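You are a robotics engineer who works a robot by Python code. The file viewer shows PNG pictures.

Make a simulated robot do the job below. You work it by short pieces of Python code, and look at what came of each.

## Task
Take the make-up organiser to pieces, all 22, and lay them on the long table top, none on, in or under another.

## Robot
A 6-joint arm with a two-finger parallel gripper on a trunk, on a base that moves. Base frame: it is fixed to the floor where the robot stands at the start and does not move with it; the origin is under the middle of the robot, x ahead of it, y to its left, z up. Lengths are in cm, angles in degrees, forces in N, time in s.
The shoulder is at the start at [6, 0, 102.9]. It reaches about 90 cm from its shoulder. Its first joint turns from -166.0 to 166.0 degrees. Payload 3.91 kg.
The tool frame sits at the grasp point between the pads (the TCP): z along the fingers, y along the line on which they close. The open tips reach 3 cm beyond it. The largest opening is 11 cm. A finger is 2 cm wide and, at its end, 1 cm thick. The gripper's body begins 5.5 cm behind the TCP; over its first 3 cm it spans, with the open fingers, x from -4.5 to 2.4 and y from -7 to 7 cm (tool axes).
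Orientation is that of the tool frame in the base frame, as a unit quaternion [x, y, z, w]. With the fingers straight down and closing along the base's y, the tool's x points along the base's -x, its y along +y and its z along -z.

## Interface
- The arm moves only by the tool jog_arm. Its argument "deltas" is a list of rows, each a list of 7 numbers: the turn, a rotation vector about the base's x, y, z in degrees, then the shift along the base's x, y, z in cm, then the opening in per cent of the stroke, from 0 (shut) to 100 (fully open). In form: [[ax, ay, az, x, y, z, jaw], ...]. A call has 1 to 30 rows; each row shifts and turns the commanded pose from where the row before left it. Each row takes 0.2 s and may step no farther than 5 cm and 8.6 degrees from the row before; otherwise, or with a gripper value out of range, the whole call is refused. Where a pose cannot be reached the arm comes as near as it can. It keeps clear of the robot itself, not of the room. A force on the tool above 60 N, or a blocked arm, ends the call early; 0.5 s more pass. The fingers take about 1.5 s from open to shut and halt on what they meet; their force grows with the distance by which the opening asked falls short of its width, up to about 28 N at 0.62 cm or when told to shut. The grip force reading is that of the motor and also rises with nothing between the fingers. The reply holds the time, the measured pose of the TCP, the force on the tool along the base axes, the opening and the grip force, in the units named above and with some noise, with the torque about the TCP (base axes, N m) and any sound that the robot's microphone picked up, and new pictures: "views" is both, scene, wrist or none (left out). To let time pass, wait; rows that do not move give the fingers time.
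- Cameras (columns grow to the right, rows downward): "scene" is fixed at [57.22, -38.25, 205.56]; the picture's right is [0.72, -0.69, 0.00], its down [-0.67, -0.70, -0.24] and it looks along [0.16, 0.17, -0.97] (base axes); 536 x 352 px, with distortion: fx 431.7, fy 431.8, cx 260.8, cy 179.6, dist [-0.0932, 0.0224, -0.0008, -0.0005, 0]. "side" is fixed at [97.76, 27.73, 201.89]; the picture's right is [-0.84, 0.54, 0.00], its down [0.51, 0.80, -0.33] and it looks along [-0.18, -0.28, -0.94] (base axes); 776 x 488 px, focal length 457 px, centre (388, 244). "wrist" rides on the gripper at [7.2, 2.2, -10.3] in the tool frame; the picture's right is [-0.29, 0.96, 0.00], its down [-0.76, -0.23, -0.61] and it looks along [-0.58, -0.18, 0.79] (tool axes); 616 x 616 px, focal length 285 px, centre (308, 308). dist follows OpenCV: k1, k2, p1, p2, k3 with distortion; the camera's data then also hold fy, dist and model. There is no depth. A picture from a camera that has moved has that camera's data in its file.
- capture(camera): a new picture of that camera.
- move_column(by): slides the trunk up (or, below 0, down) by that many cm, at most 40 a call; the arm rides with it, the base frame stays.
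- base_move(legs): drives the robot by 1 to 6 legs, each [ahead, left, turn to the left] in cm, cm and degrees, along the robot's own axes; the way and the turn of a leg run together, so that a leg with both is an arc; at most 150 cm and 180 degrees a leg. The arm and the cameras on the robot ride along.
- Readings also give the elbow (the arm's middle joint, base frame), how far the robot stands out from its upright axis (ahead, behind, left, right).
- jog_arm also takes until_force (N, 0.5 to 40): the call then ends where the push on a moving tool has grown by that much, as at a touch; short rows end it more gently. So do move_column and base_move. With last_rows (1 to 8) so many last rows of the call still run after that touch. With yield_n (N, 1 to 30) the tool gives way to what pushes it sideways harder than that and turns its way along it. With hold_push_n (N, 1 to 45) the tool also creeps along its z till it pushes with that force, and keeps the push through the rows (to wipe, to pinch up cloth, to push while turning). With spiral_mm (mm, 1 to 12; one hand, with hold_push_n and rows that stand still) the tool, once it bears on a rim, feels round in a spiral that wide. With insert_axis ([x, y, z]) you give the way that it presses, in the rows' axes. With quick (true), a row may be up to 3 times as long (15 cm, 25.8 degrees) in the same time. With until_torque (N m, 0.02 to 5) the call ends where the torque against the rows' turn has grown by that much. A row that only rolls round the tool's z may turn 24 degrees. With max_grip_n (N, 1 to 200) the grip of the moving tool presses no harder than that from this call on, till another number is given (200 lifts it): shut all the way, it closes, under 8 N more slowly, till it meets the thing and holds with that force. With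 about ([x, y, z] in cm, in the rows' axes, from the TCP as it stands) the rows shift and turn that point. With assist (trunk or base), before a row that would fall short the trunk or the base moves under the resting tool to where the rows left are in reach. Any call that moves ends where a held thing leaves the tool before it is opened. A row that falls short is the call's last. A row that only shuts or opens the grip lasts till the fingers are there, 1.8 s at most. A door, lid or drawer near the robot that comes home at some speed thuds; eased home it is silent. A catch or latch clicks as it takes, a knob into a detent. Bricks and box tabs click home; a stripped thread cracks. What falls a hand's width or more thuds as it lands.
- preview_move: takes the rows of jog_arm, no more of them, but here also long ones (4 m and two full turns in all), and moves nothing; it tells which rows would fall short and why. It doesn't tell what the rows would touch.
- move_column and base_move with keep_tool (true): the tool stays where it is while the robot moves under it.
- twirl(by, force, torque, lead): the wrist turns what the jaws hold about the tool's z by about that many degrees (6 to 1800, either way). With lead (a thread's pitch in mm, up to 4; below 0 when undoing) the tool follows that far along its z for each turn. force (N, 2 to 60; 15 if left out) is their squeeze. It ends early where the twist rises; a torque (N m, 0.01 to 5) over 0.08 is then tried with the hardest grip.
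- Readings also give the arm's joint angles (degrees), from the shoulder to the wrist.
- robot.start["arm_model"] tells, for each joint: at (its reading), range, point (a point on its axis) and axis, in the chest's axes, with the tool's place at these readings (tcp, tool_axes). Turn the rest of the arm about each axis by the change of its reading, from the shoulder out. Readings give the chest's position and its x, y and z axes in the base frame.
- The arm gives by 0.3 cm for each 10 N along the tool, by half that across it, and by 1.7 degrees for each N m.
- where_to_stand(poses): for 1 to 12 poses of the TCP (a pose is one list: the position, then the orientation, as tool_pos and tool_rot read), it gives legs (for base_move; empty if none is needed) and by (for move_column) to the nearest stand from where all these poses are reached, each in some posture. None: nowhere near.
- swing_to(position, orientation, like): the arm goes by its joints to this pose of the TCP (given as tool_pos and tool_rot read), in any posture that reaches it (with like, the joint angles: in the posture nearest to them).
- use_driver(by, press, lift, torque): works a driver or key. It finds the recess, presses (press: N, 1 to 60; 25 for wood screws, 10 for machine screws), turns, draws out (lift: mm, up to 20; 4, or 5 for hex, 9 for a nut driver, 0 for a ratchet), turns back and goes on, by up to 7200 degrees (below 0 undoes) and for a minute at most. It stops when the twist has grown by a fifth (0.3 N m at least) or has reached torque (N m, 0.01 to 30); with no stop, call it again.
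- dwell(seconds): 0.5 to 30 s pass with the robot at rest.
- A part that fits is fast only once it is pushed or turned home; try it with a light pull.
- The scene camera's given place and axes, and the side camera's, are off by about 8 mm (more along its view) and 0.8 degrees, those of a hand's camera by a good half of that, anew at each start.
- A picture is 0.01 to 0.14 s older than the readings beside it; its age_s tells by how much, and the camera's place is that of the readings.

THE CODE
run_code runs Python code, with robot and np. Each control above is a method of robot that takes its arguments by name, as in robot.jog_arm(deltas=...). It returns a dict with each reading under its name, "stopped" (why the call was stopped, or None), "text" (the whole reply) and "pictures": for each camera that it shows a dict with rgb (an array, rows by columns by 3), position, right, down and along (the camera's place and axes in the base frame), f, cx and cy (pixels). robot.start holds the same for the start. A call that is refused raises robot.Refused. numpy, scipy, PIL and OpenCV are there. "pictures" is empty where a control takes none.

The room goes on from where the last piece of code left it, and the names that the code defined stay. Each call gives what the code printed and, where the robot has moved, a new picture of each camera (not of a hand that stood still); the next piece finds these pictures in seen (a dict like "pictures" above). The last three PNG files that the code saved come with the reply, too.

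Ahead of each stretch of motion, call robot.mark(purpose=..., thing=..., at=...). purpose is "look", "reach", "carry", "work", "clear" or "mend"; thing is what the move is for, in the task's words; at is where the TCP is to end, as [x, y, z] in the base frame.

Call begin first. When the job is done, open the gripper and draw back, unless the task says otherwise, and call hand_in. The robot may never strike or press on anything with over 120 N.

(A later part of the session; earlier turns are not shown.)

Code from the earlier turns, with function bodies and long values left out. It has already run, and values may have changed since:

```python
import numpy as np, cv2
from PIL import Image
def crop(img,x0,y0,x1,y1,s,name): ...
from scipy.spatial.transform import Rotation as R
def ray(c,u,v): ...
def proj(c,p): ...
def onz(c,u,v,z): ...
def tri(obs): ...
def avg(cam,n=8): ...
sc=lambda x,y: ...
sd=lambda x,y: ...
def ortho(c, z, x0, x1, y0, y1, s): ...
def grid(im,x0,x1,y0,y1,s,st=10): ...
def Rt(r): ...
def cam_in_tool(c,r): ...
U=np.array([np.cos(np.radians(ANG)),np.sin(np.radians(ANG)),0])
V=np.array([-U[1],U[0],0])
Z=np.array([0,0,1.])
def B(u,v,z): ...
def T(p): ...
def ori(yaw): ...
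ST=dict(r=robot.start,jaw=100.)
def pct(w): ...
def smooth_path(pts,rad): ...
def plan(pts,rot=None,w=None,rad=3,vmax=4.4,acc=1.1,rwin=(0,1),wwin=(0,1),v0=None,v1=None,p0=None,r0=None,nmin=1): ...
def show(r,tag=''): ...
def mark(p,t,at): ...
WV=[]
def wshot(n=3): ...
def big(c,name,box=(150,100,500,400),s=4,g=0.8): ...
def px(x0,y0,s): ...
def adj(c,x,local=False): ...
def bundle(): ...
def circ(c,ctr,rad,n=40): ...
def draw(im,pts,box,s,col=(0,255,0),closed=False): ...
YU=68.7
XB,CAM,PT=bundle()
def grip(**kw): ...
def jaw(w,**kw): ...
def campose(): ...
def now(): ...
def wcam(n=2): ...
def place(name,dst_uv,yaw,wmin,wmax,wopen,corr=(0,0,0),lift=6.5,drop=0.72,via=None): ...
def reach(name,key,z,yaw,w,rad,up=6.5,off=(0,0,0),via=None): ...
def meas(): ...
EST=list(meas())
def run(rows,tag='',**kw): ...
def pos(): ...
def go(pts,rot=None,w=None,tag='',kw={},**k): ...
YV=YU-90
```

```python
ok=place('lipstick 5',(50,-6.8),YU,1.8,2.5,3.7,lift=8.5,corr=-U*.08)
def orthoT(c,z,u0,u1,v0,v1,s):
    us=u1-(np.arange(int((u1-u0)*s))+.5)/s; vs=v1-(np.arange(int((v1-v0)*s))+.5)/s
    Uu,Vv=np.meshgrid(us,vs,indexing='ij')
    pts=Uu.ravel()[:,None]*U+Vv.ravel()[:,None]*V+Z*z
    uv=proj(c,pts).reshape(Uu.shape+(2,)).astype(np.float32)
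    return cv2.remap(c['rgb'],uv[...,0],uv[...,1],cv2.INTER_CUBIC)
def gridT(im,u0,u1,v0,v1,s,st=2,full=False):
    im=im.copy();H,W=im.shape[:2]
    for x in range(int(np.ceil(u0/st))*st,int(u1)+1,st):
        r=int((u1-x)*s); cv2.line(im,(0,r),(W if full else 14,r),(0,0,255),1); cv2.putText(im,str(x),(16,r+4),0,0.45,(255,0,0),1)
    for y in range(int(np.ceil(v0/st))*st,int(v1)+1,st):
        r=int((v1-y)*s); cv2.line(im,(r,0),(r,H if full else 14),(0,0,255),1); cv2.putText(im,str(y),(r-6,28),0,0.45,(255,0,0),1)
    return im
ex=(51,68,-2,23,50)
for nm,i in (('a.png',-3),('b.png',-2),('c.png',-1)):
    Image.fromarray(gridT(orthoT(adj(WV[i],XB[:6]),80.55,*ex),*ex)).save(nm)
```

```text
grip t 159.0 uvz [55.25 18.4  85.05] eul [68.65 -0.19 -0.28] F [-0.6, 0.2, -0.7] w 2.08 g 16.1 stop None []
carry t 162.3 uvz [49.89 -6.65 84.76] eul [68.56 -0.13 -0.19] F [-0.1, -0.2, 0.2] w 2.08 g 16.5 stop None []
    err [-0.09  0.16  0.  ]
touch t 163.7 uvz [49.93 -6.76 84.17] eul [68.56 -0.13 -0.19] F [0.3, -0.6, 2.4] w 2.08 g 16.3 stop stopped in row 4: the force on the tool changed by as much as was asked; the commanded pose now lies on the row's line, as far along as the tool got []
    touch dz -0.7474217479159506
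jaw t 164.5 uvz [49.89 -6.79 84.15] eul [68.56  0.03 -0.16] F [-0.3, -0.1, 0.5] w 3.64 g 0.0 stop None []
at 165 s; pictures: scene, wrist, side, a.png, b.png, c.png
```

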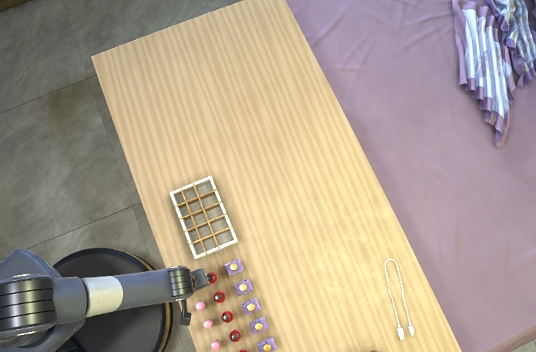

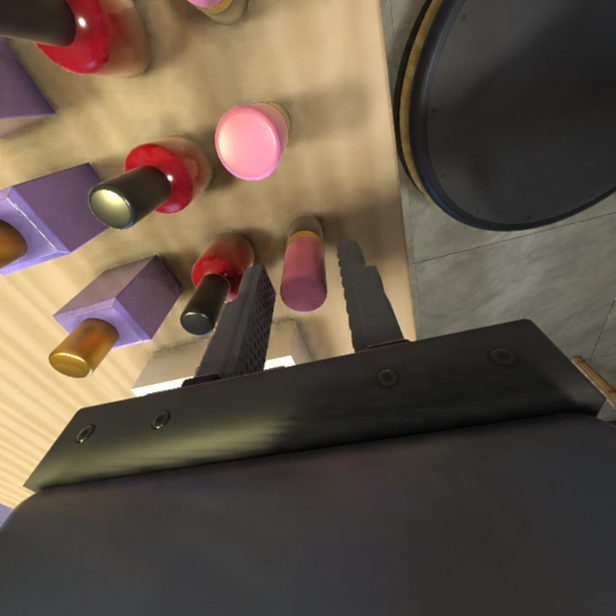

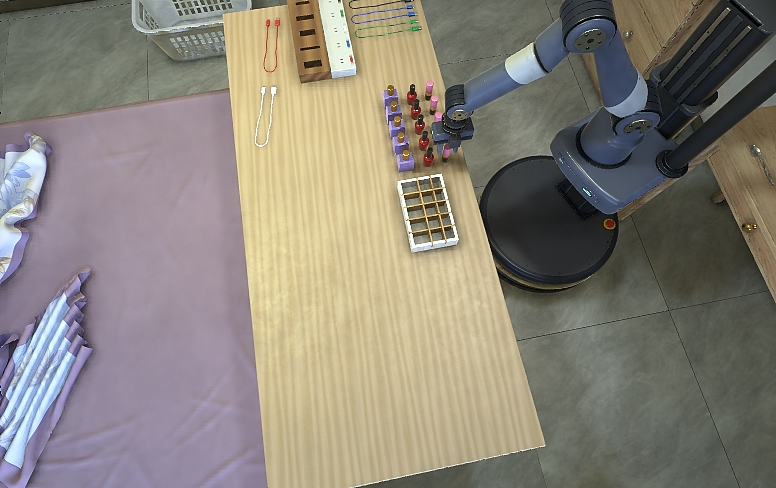

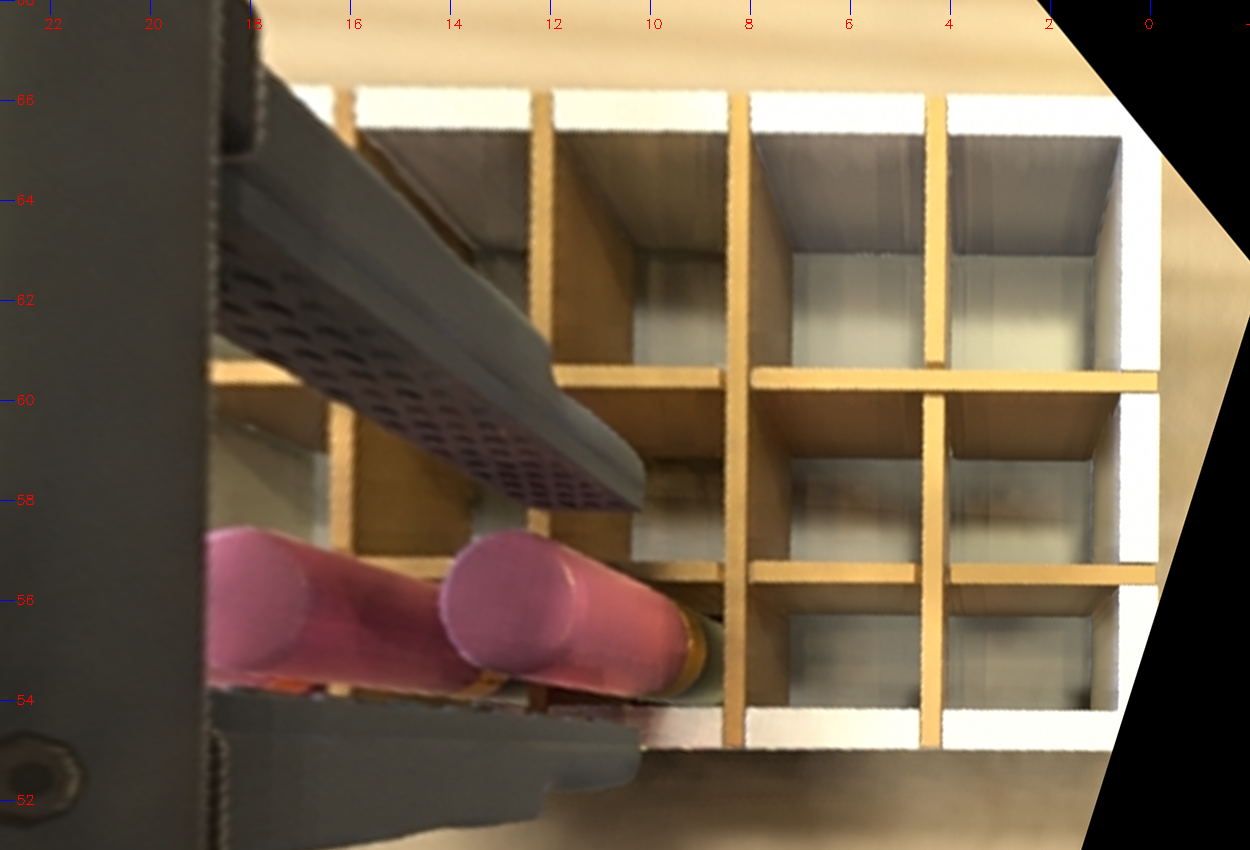

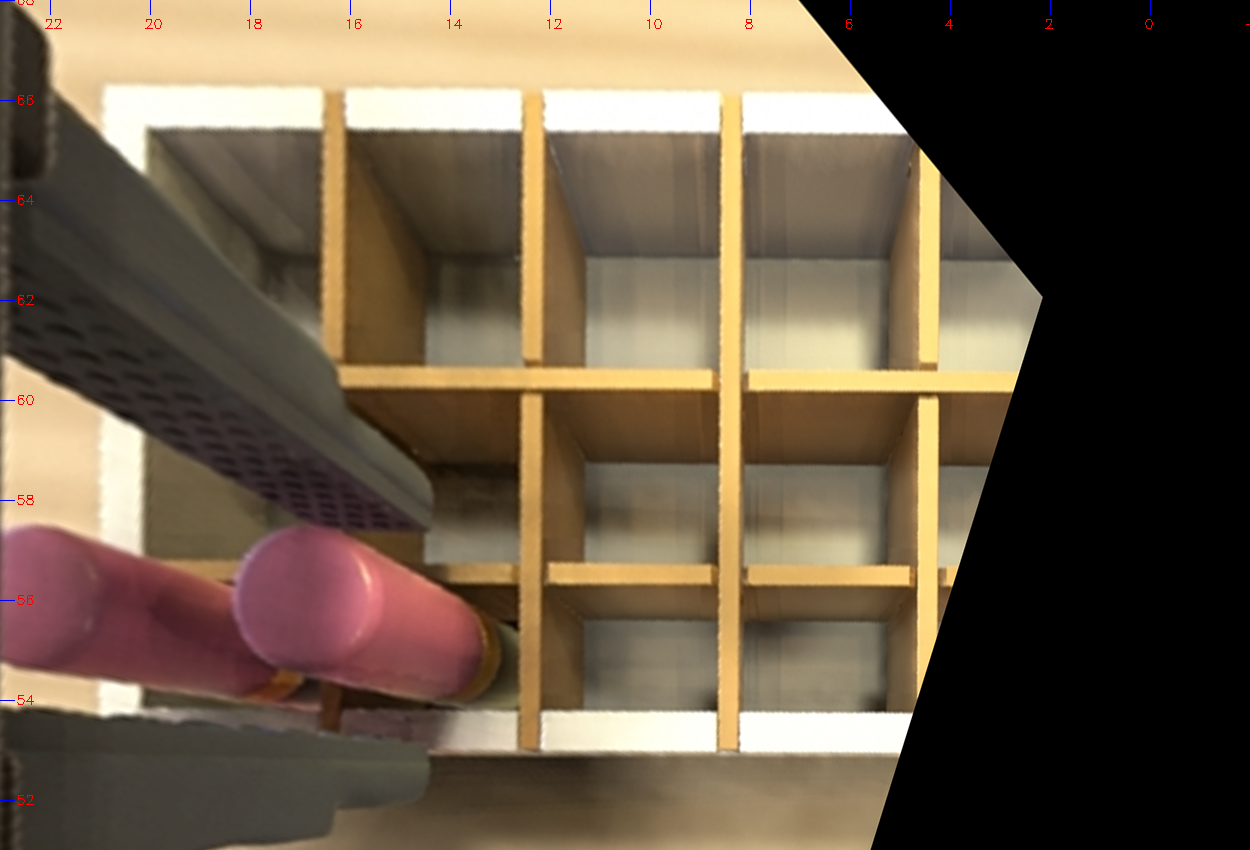

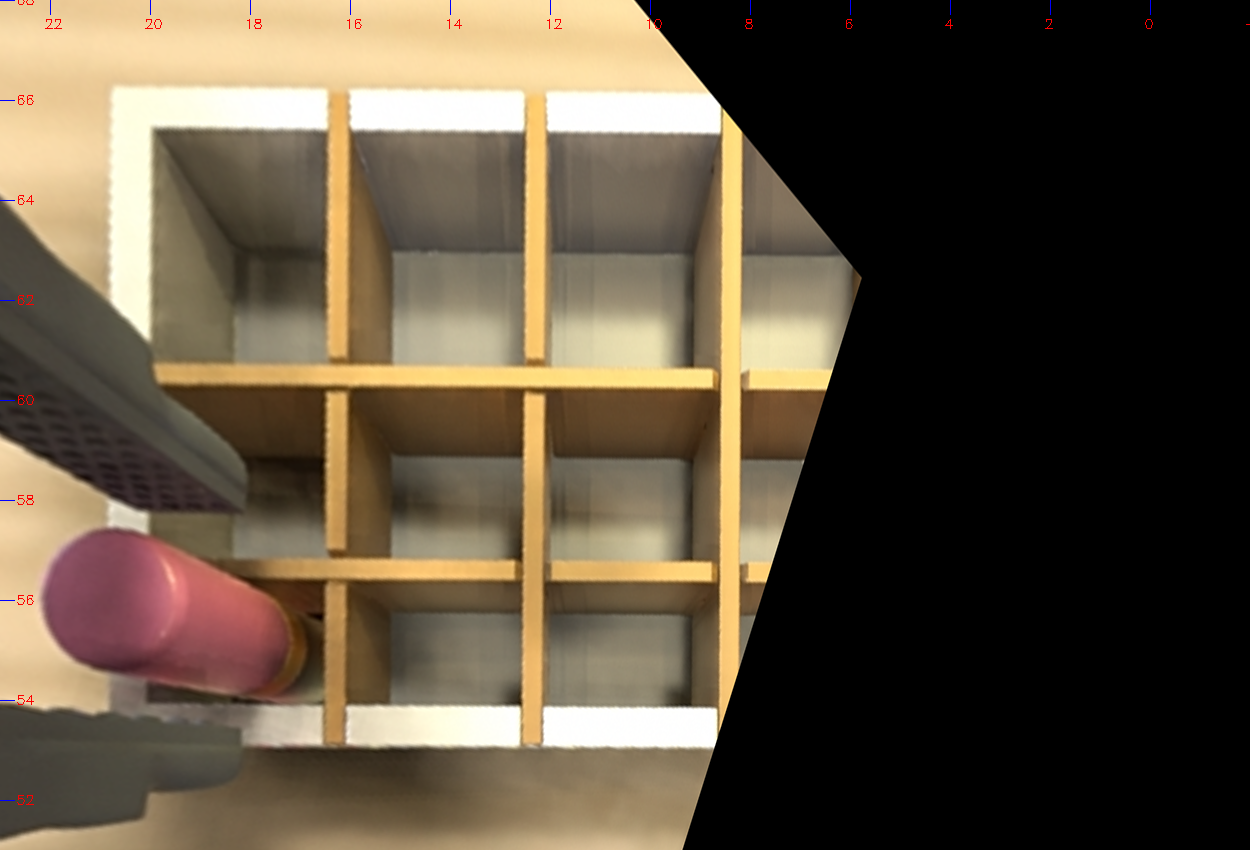

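```python
SV={1:4.38,2:8.4,3:12.42,4:16.43}
ZG=82.0
g=B(58.7,SV[2],ZG)
mark('reach','short divider 2',g); p=pos()
r=go([p+Z*6.5,g+Z*7,g],ori(YV),2.2,rad=[(3,4),(4,3)],rwin=(.17,.85),wwin=(.25,.7),tag='reach',v1=.8)
c=wcam(); box=(180,130,480,400); im=big(c,'a.png',box,4); 
for z in (80.4,):
    draw(im,proj(c,[B(53.05,SV[2],z),B(66.3,SV[2],z)]),box,4)
    draw(im,proj(c,[B(56.57,0,z),B(56.57,21,z)]),box,4);draw(im,proj(c,[B(60.5,0,z),B(60.5,21,z)]),box,4)
Image.fromarray(im).save('a.png')
```

```text
reach t 168.9 uvz [58.67  8.32 82.08] eul [-21.09  -0.2   -0.15] F [0.2, 0.4, -0.4] w 2.19 g 0.1 stop None []
    err [-0.02 -0.    0.06]
at 169 s; pictures: scene, wrist, side, a.png
```

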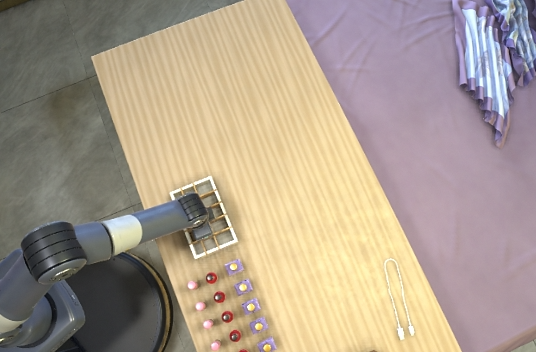

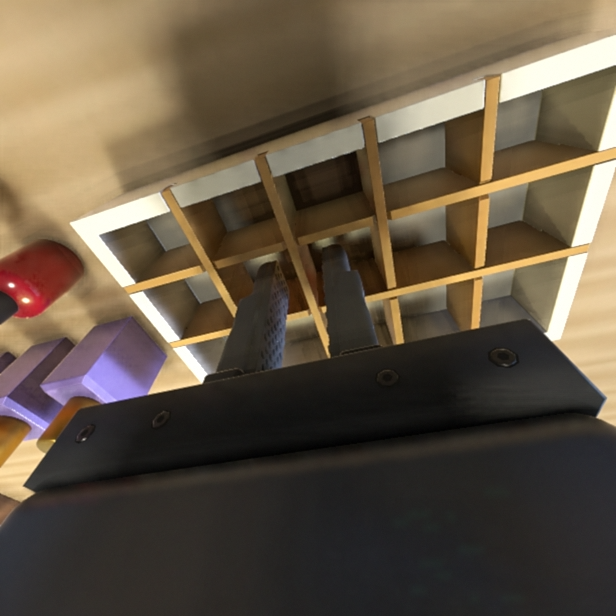

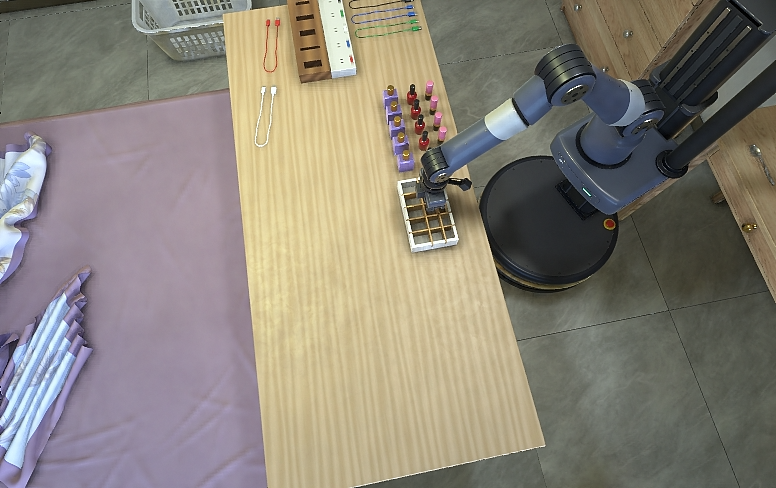

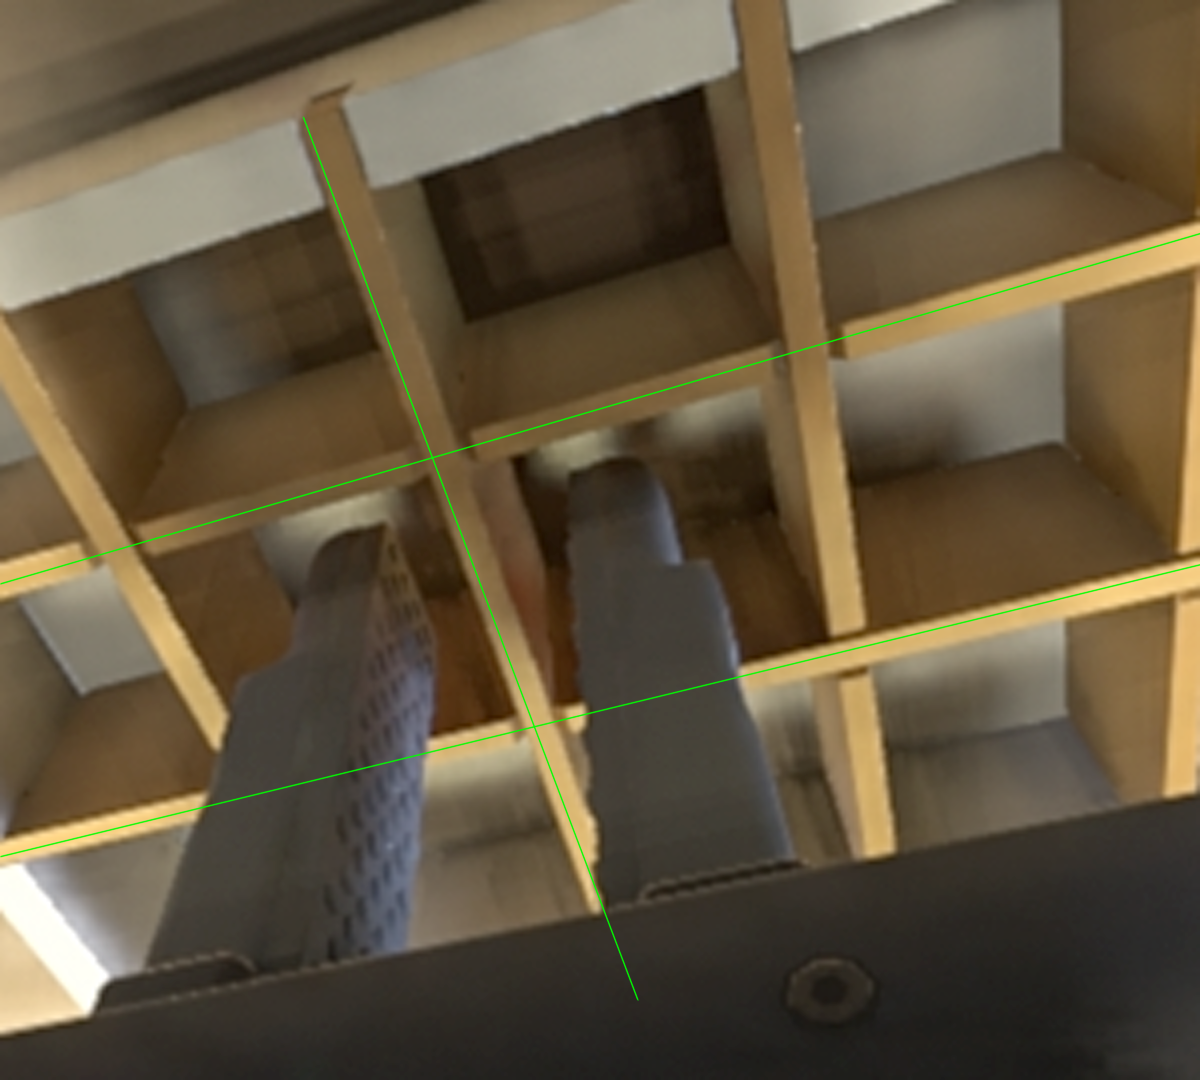

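```python
ex=(51,68,-2,23,50)
Image.fromarray(gridT(orthoT(c,80.4,*ex),*ex)).save('b.png')
r=run([[0,0,0,*(V*.15),0]],'grip'); print(r['text'])
mark('work','short divider 2',pos()+Z*5)
r=run([[0,0,0,0,0,.3,0]]*2+[[0,0,0,0,0,.45,0]]*3,'pull',until_force=7)
c=wcam(); big(c,'a.png',(60,30,616,400),2)
```

```text
grip t 170.0 uvz [58.77  8.41 82.  ] eul [-21.09  -0.07  -0.25] F [-0.5, -2.2, -0.5] w 0.27 g 28.1 stop None []
t: 170.0
tool_pos: [57.93, -13.01, 82.0]
tool_rot: [0.183, 0.983, -0.002, 0.001]
contact_force: [-0.5, -2.2, -0.5]
torque: [-0.01, 0.0, -0.01]
width: 0.27
grip_force: 28.1
joint angles: [14.0, 56.5, 0.0, 71.3, -0.3, 52.1, 7.2]
elbow: [33.81, -6.8, 125.55]
joints allow a turn about the tool's z of: [160.0, -180.0]
trunk travel left (down, up): [-46.9, 12.1]
robot x, y, heading: [-0.05, -0.19, 0.1]
stands out: [63.2, 29.6, 29.6, 29.6]
chest position: [0.05, 0.03, 102.73]
chest axes: [[1.0, -0.0002, -0.001], [0.0002, 1.0, 0.0], [0.001, 0.0, 1.0]]
pull t 171.4 uvz [58.68  8.72 83.93] eul [-20.98   0.04  -0.23] F [-0.2, -0.8, -0.1] w 0.3 g 17.1 stop None []
at 171 s; pictures: scene, wrist, side, b.png, a.png
```

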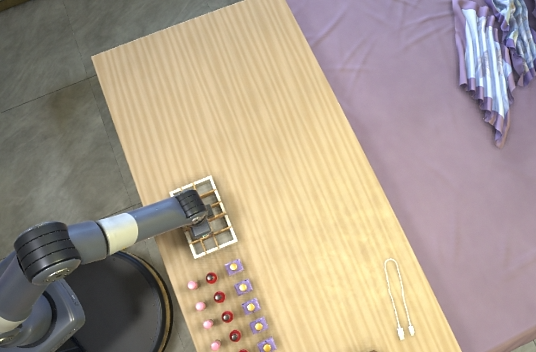

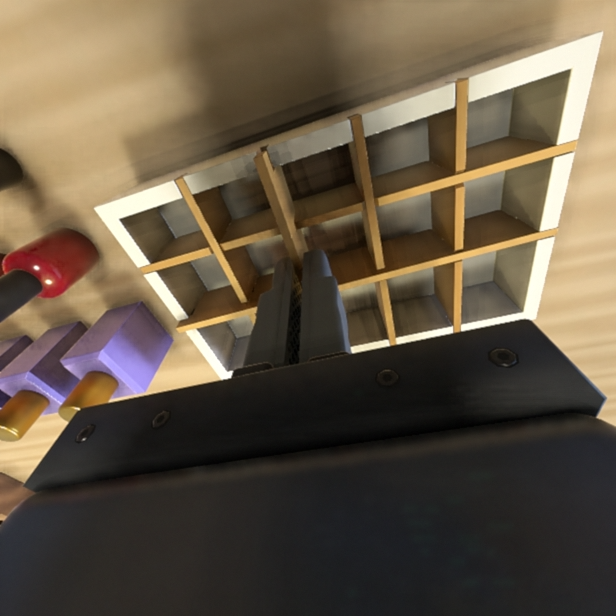

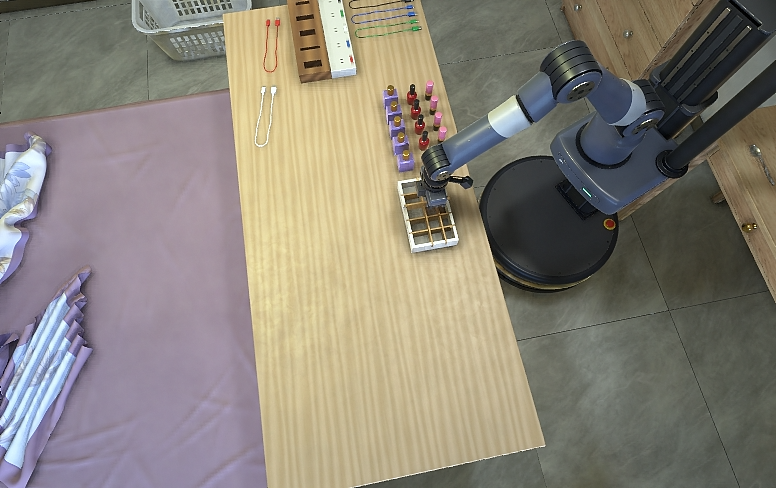

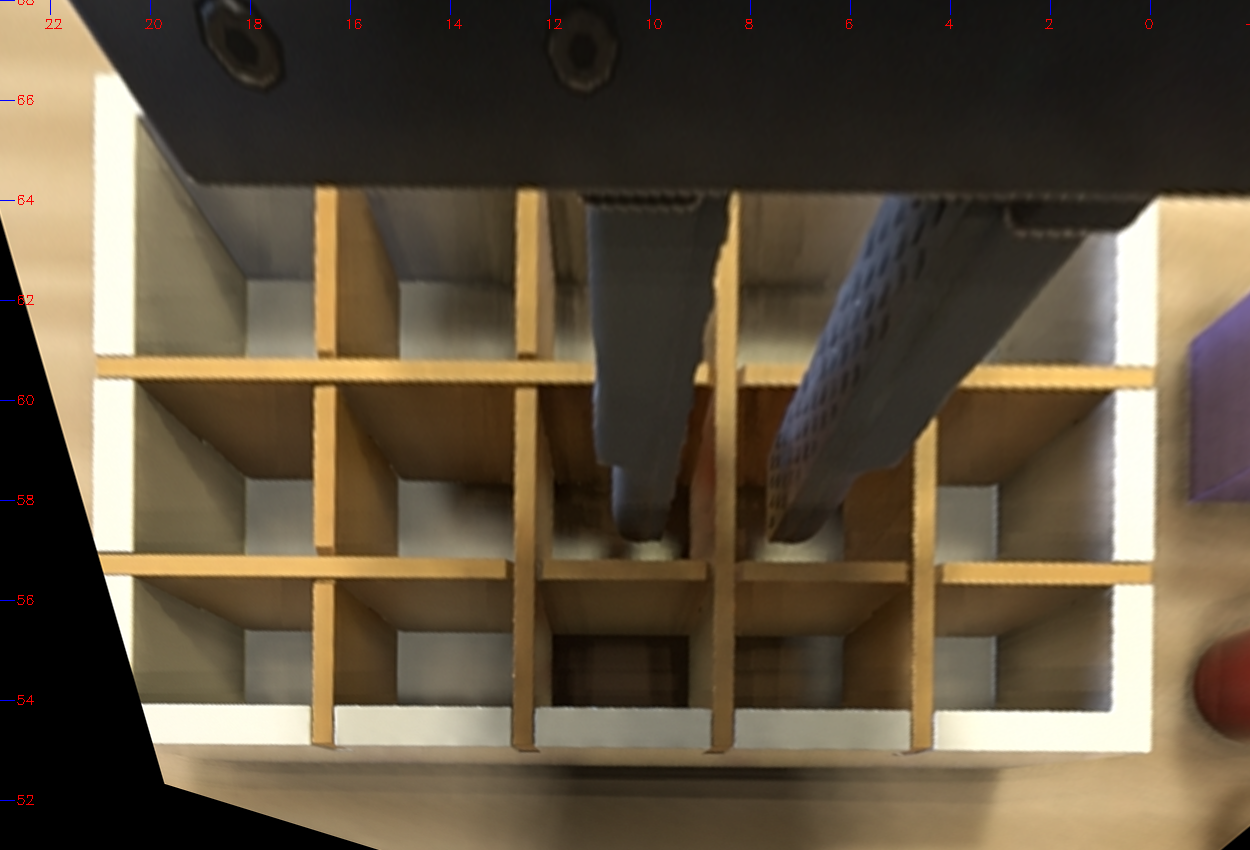

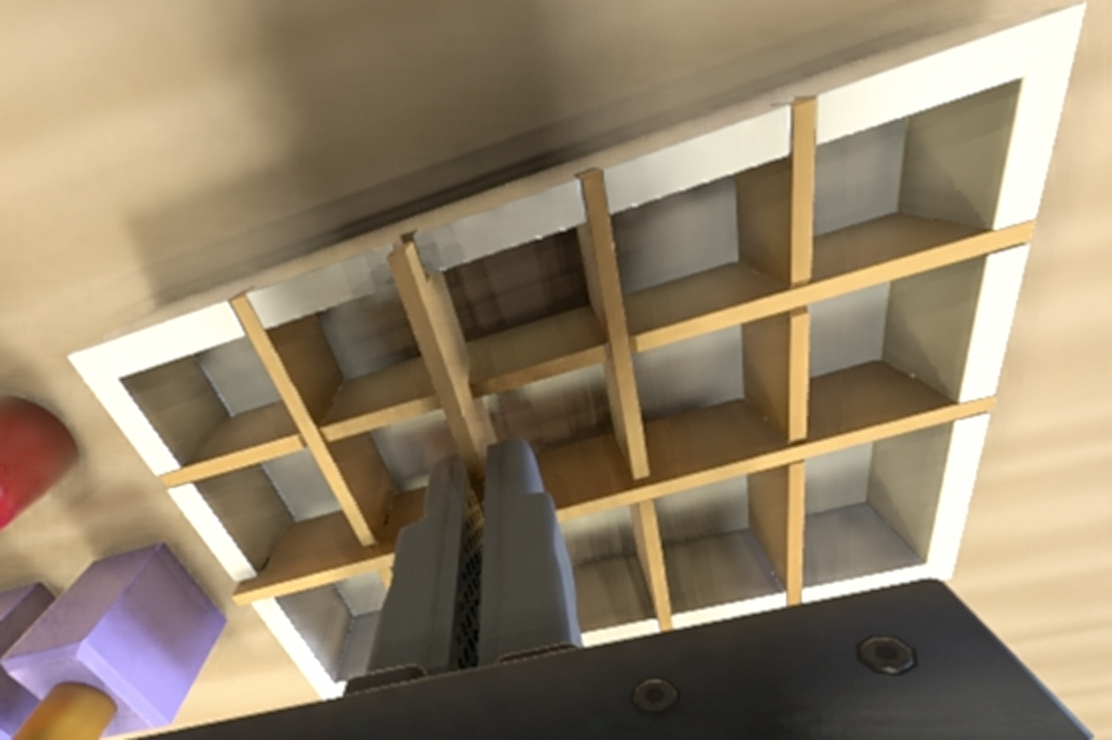

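```python
big(c,'a.png',(80,130,380,400),4)
Image.fromarray(gridT(orthoT(c,80.4,*ex),*ex)).save('b.png')
d=avg('side',4); crop(d['rgb'],380,160,480,265,9,'c.png')
print(ST['r']['text'])
```

```text
t: 171.4
tool_pos: [57.95, -12.68, 83.93]
tool_rot: [0.182, 0.983, -0.002, 0.0]
contact_force: [-0.2, -0.8, -0.1]
torque: [-0.02, -0.03, 0.01]
width: 0.3
grip_force: 17.1
joint angles: [13.7, 54.4, 0.0, 71.2, -0.4, 54.3, 7.6]
elbow: [33.06, -6.83, 126.36]
joints allow a turn about the tool's z of: [160.0, -180.0]
trunk travel left (down, up): [-46.9, 12.1]
robot x, y, heading: [-0.05, -0.19, 0.1]
stands out: [63.2, 29.6, 29.6, 29.6]
chest position: [0.06, 0.05, 102.73]
chest axes: [[1.0, 0.0001, -0.0011], [-0.0001, 1.0, 0.0], [0.0011, 0.0, 1.0]]
at 171 s; pictures: a.png, b.png, c.png
```

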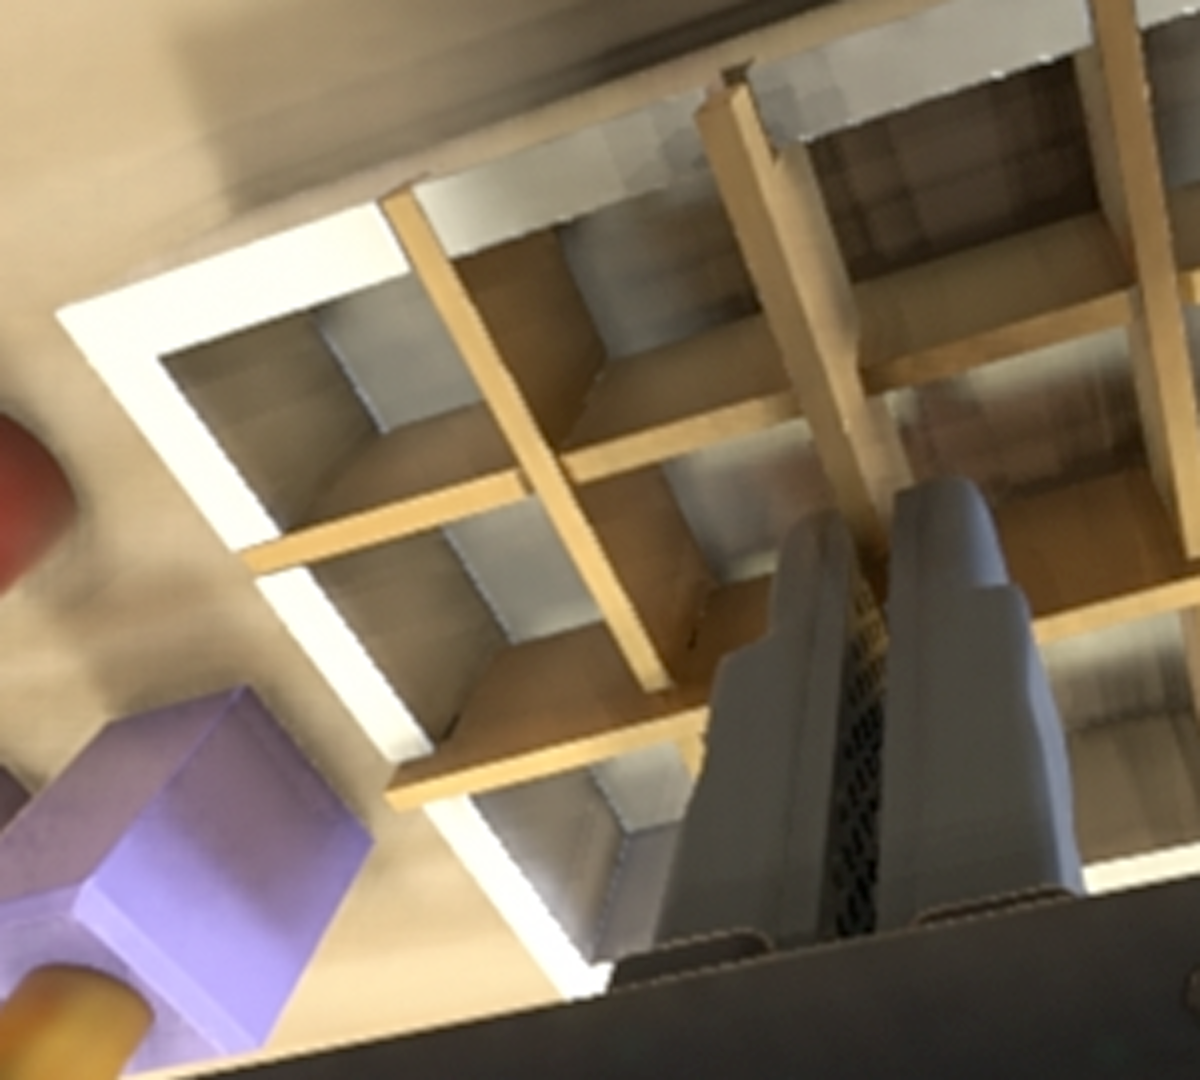

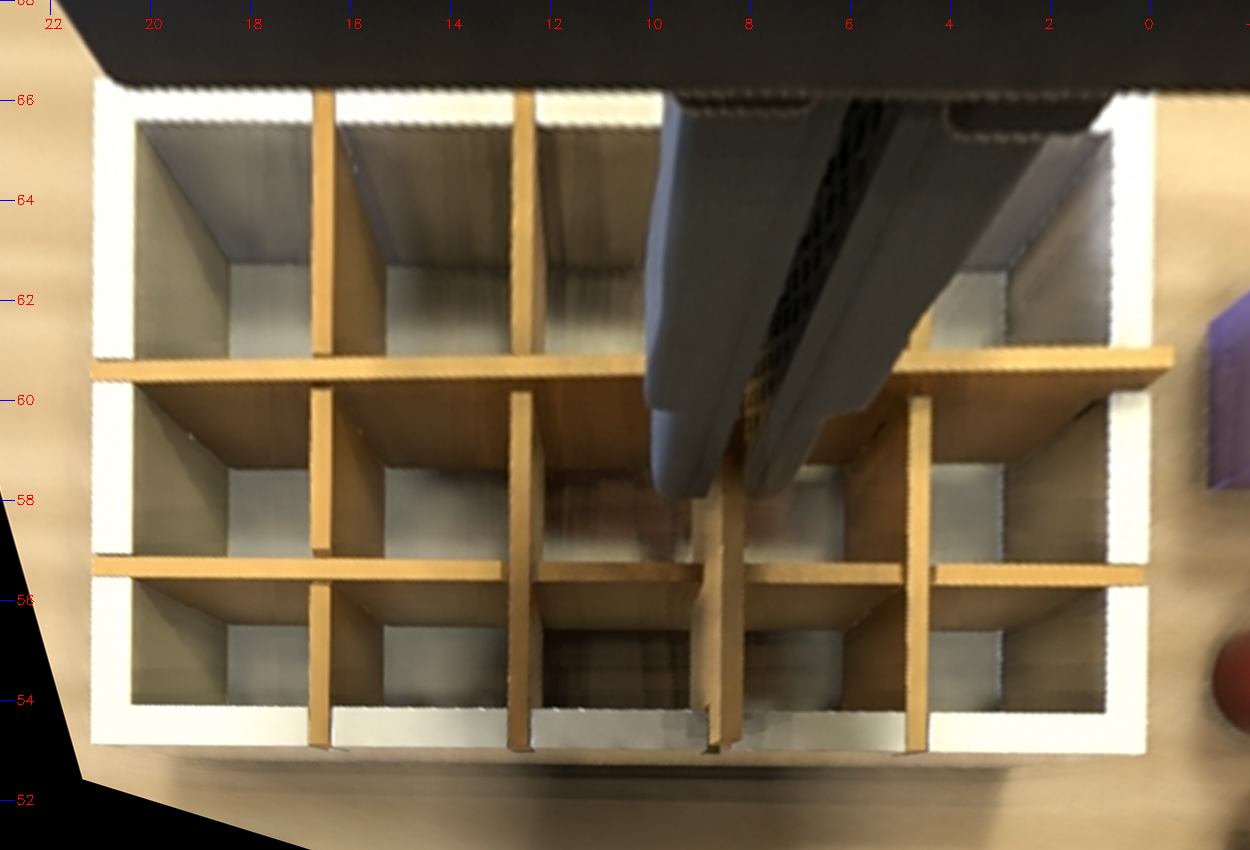

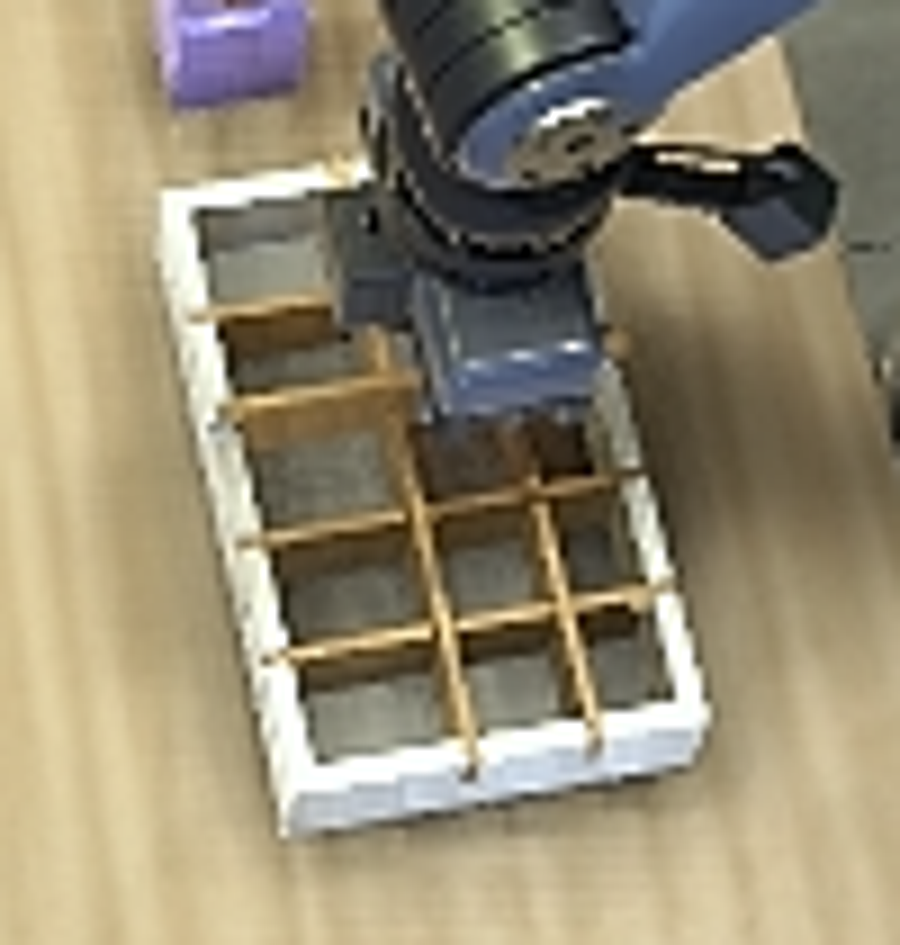

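```python
r=run([[0,0,0,*(-V*.1+Z*.1),0]]+[[0,0,0,0,0,.48,0]]*5,'pull',until_force=6)
c=wcam(); big(c,'a.png',(60,30,616,400),2)
Image.fromarray(gridT(orthoT(c,80.4,*ex),*ex)).save('b.png')
```

```text
pull t 172.9 uvz [58.67  8.51 86.43] eul [-20.98  -0.07  -0.25] F [-0.3, 0.0, -1.1] w 0.3 g 17.4 stop None []
at 173 s; pictures: scene, wrist, side, a.png, b.png
```

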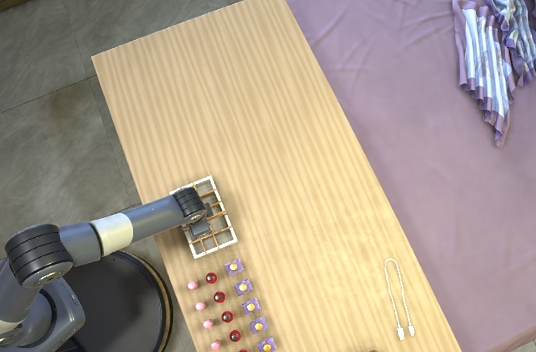

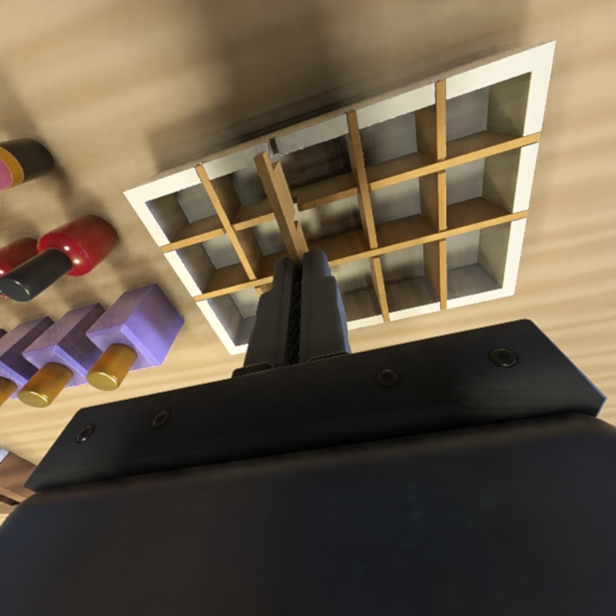

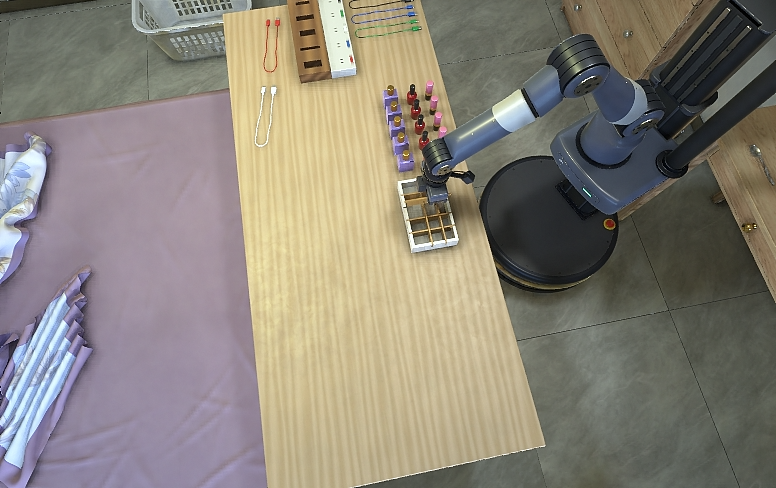

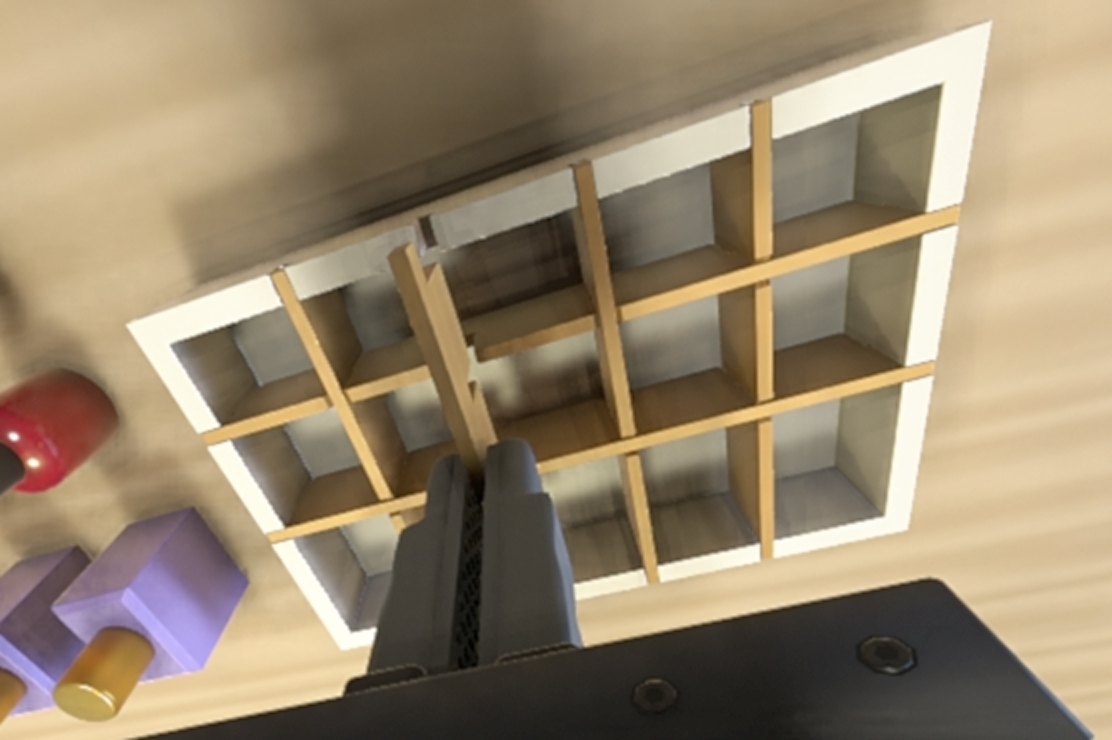

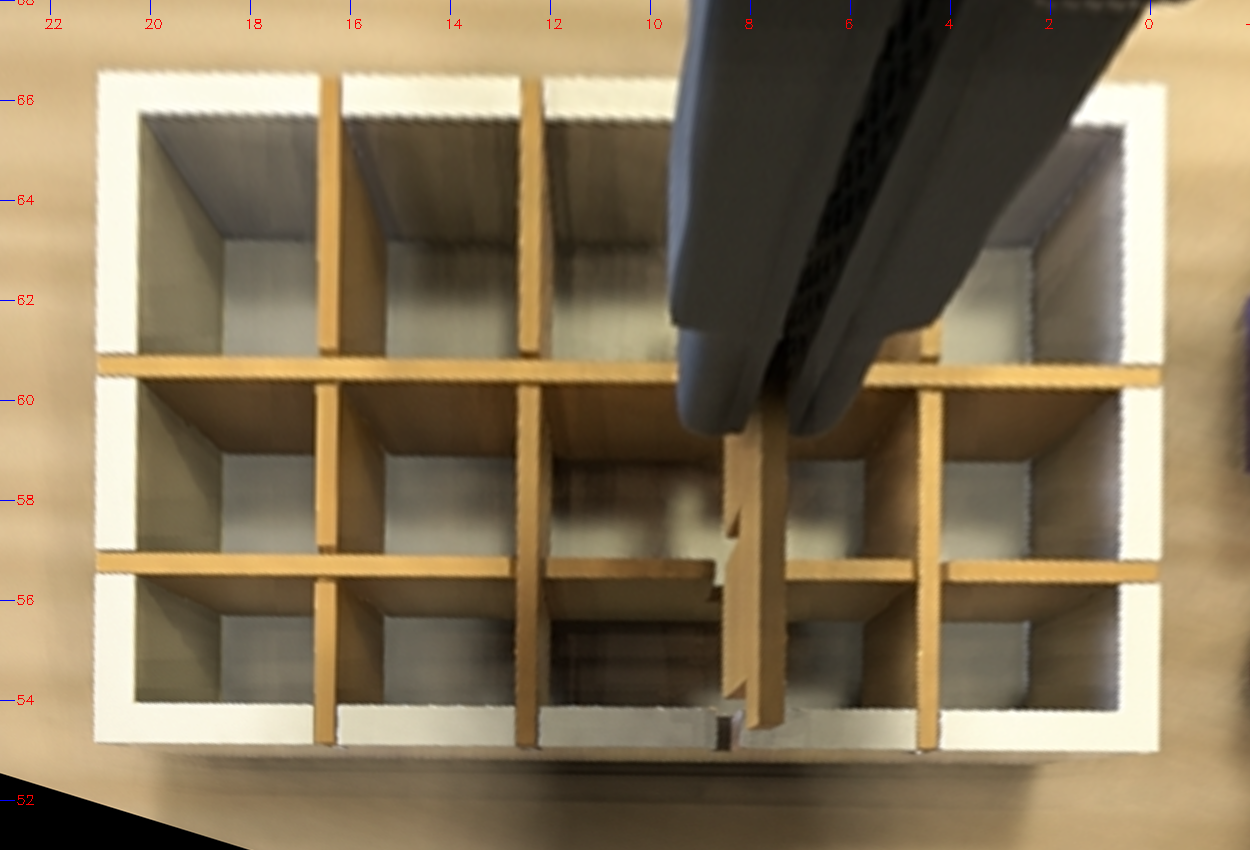

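```python
ZT=76.1; LE=5.15
def tilt(axis,deg,yaw): return R.from_rotvec(axis*deg,degrees=True)*ori(yaw)
RS=tilt(U,45,YV)
def tcp_for(edge,rot): return edge-LE*rot.apply([0,0,1])
dst=tcp_for(B(54.5,57,ZT+.14+.7),RS); print(T(dst))
p=pos()
rows=plan([p+Z*2+V*1,dst+Z*5-V*2,dst],RS,rad=[(1.5,3),(5,3)],rwin=(.15,.9),p0=p,r0=EST[1],v1=.9)
pv=robot.preview_move(deltas=[[float(x) for x in q] for q in rows]); print(pv['text'],len(rows))
if 'every row' in pv['text']:
    mark('carry','short divider 2',dst-Z*.7)
    r=run(rows,'carry'); print(r['text'])
    r=run([[0,0,0,0,0,-.2,0]]*8,'touch',until_force=2)
c=wcam(); big(c,'a.png',(60,30,616,400),2)
```

```text
[54.5  53.36 80.58]
every row is in reach 16
carry t 176.6 uvz [54.63 53.52 80.52] eul [-15.61 -14.78  43.1 ] F [-0.5, -0.8, -0.1] w 0.3 g 16.9 stop None []
t: 176.6
tool_pos: [70.07, 30.63, 80.52]
tool_rot: [0.172, 0.907, 0.377, 0.069]
contact_force: [-0.5, -0.8, -0.1]
torque: [-0.01, 0.03, -0.03]
width: 0.3
grip_force: 16.9
joint angles: [-16.2, 74.5, 0.0, 47.7, 56.7, 42.3, -0.9]
elbow: [38.96, 9.43, 115.51]
joints allow a turn about the tool's z of: [170.0, -170.0]
trunk travel left (down, up): [-46.9, 12.1]
robot x, y, heading: [-0.05, -0.19, 0.1]
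stands out: [73.1, 29.6, 33.7, 29.6]
chest position: [0.11, 0.05, 102.83]
chest axes: [[1.0, 0.0, -0.0013], [0.0, 1.0, -0.0009], [0.0013, 0.0009, 1.0]]
touch t 178.2 uvz [54.47 53.35 79.75] eul [-15.61 -14.78  43.1 ] F [-0.6, -0.2, 1.3] w 0.3 g 17.1 stop stopped in row 5: the force on the tool changed by as much as was asked; the commanded pose now lies on the row's line, as far along as the tool got []
at 178 s; pictures: scene, wrist, side, a.png
```

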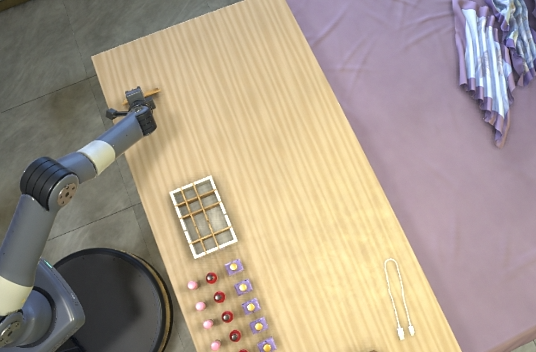

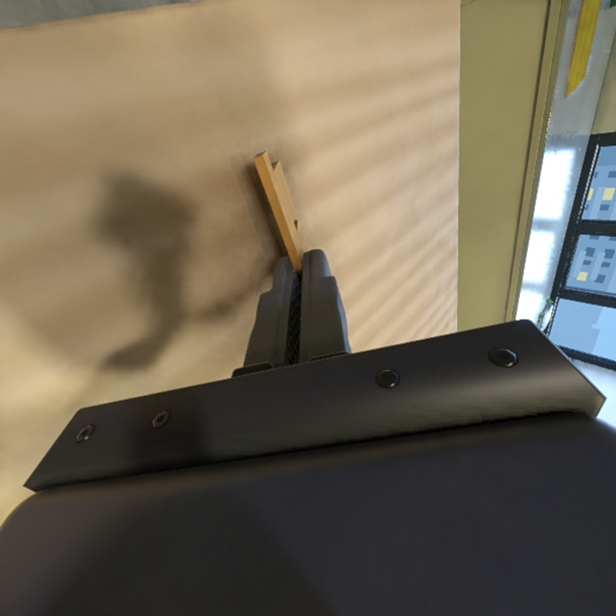

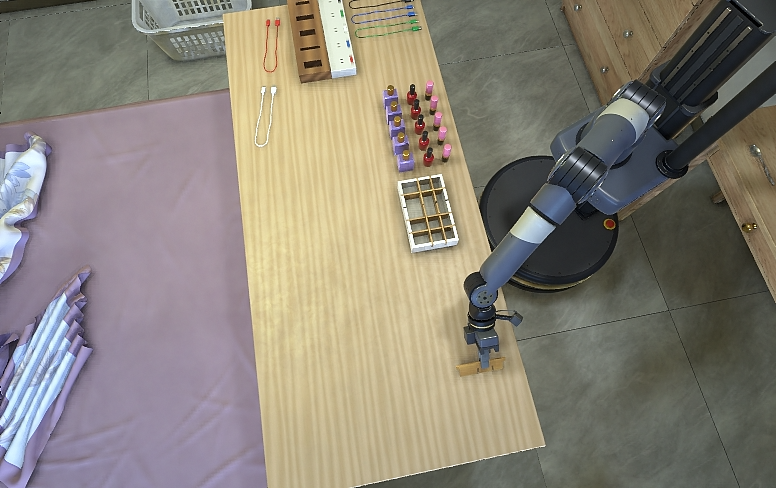

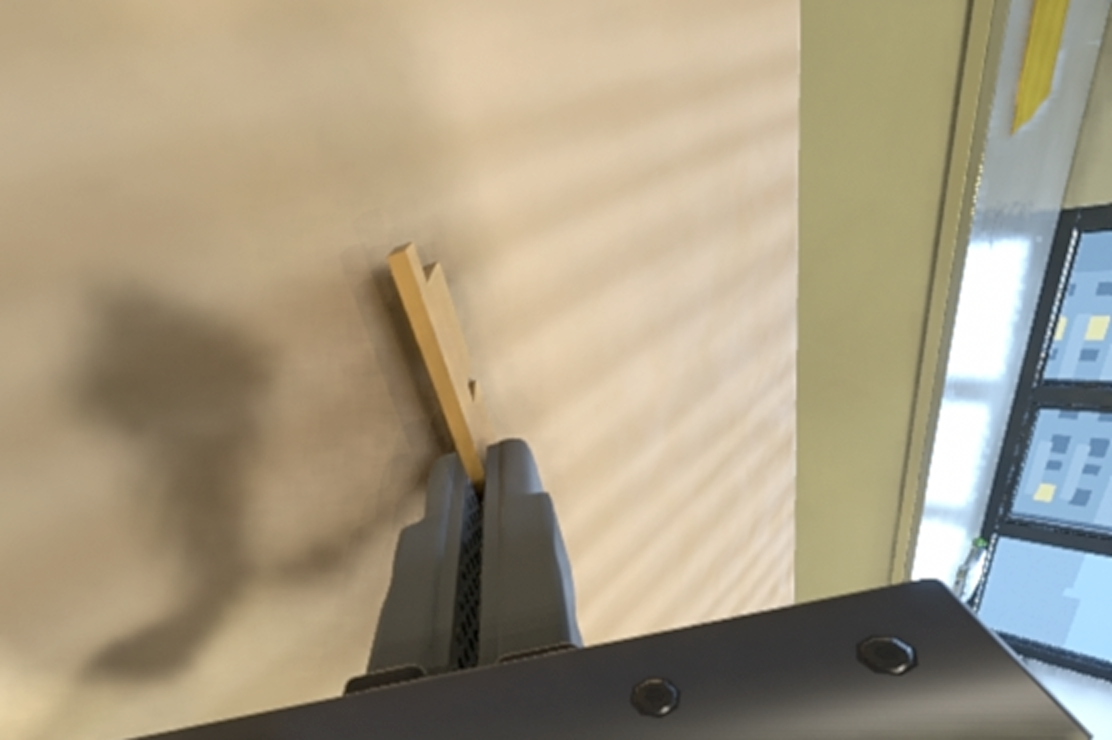

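```python
mark('clear','short divider 2',pos()-V*3.6+Z*1)
jaw(1.2)
r=go([pos()-V*3.6+Z*1.0],w=2.2,vmax=1.0,acc=.5,tag='draw back')
c=wcam(); big(c,'a.png',(60,30,616,400),2)
d=avg('side',3); crop(d['rgb'],430,300,530,400,8,'c.png')
```

```text
jaw t 178.7 uvz [54.48 53.36 79.72] eul [-15.66 -14.64  42.96] F [-0.5, 0.2, -0.6] w 1.21 g 0.2 stop None []
draw back t 180.8 uvz [54.57 49.73 80.92] eul [-15.22 -14.47  43.  ] F [0.3, 0.6, 0.2] w 2.14 g 0.1 stop None []
    err [-0.03 -0.03  0.17]
at 181 s; pictures: scene, wrist, side, a.png, c.png
```

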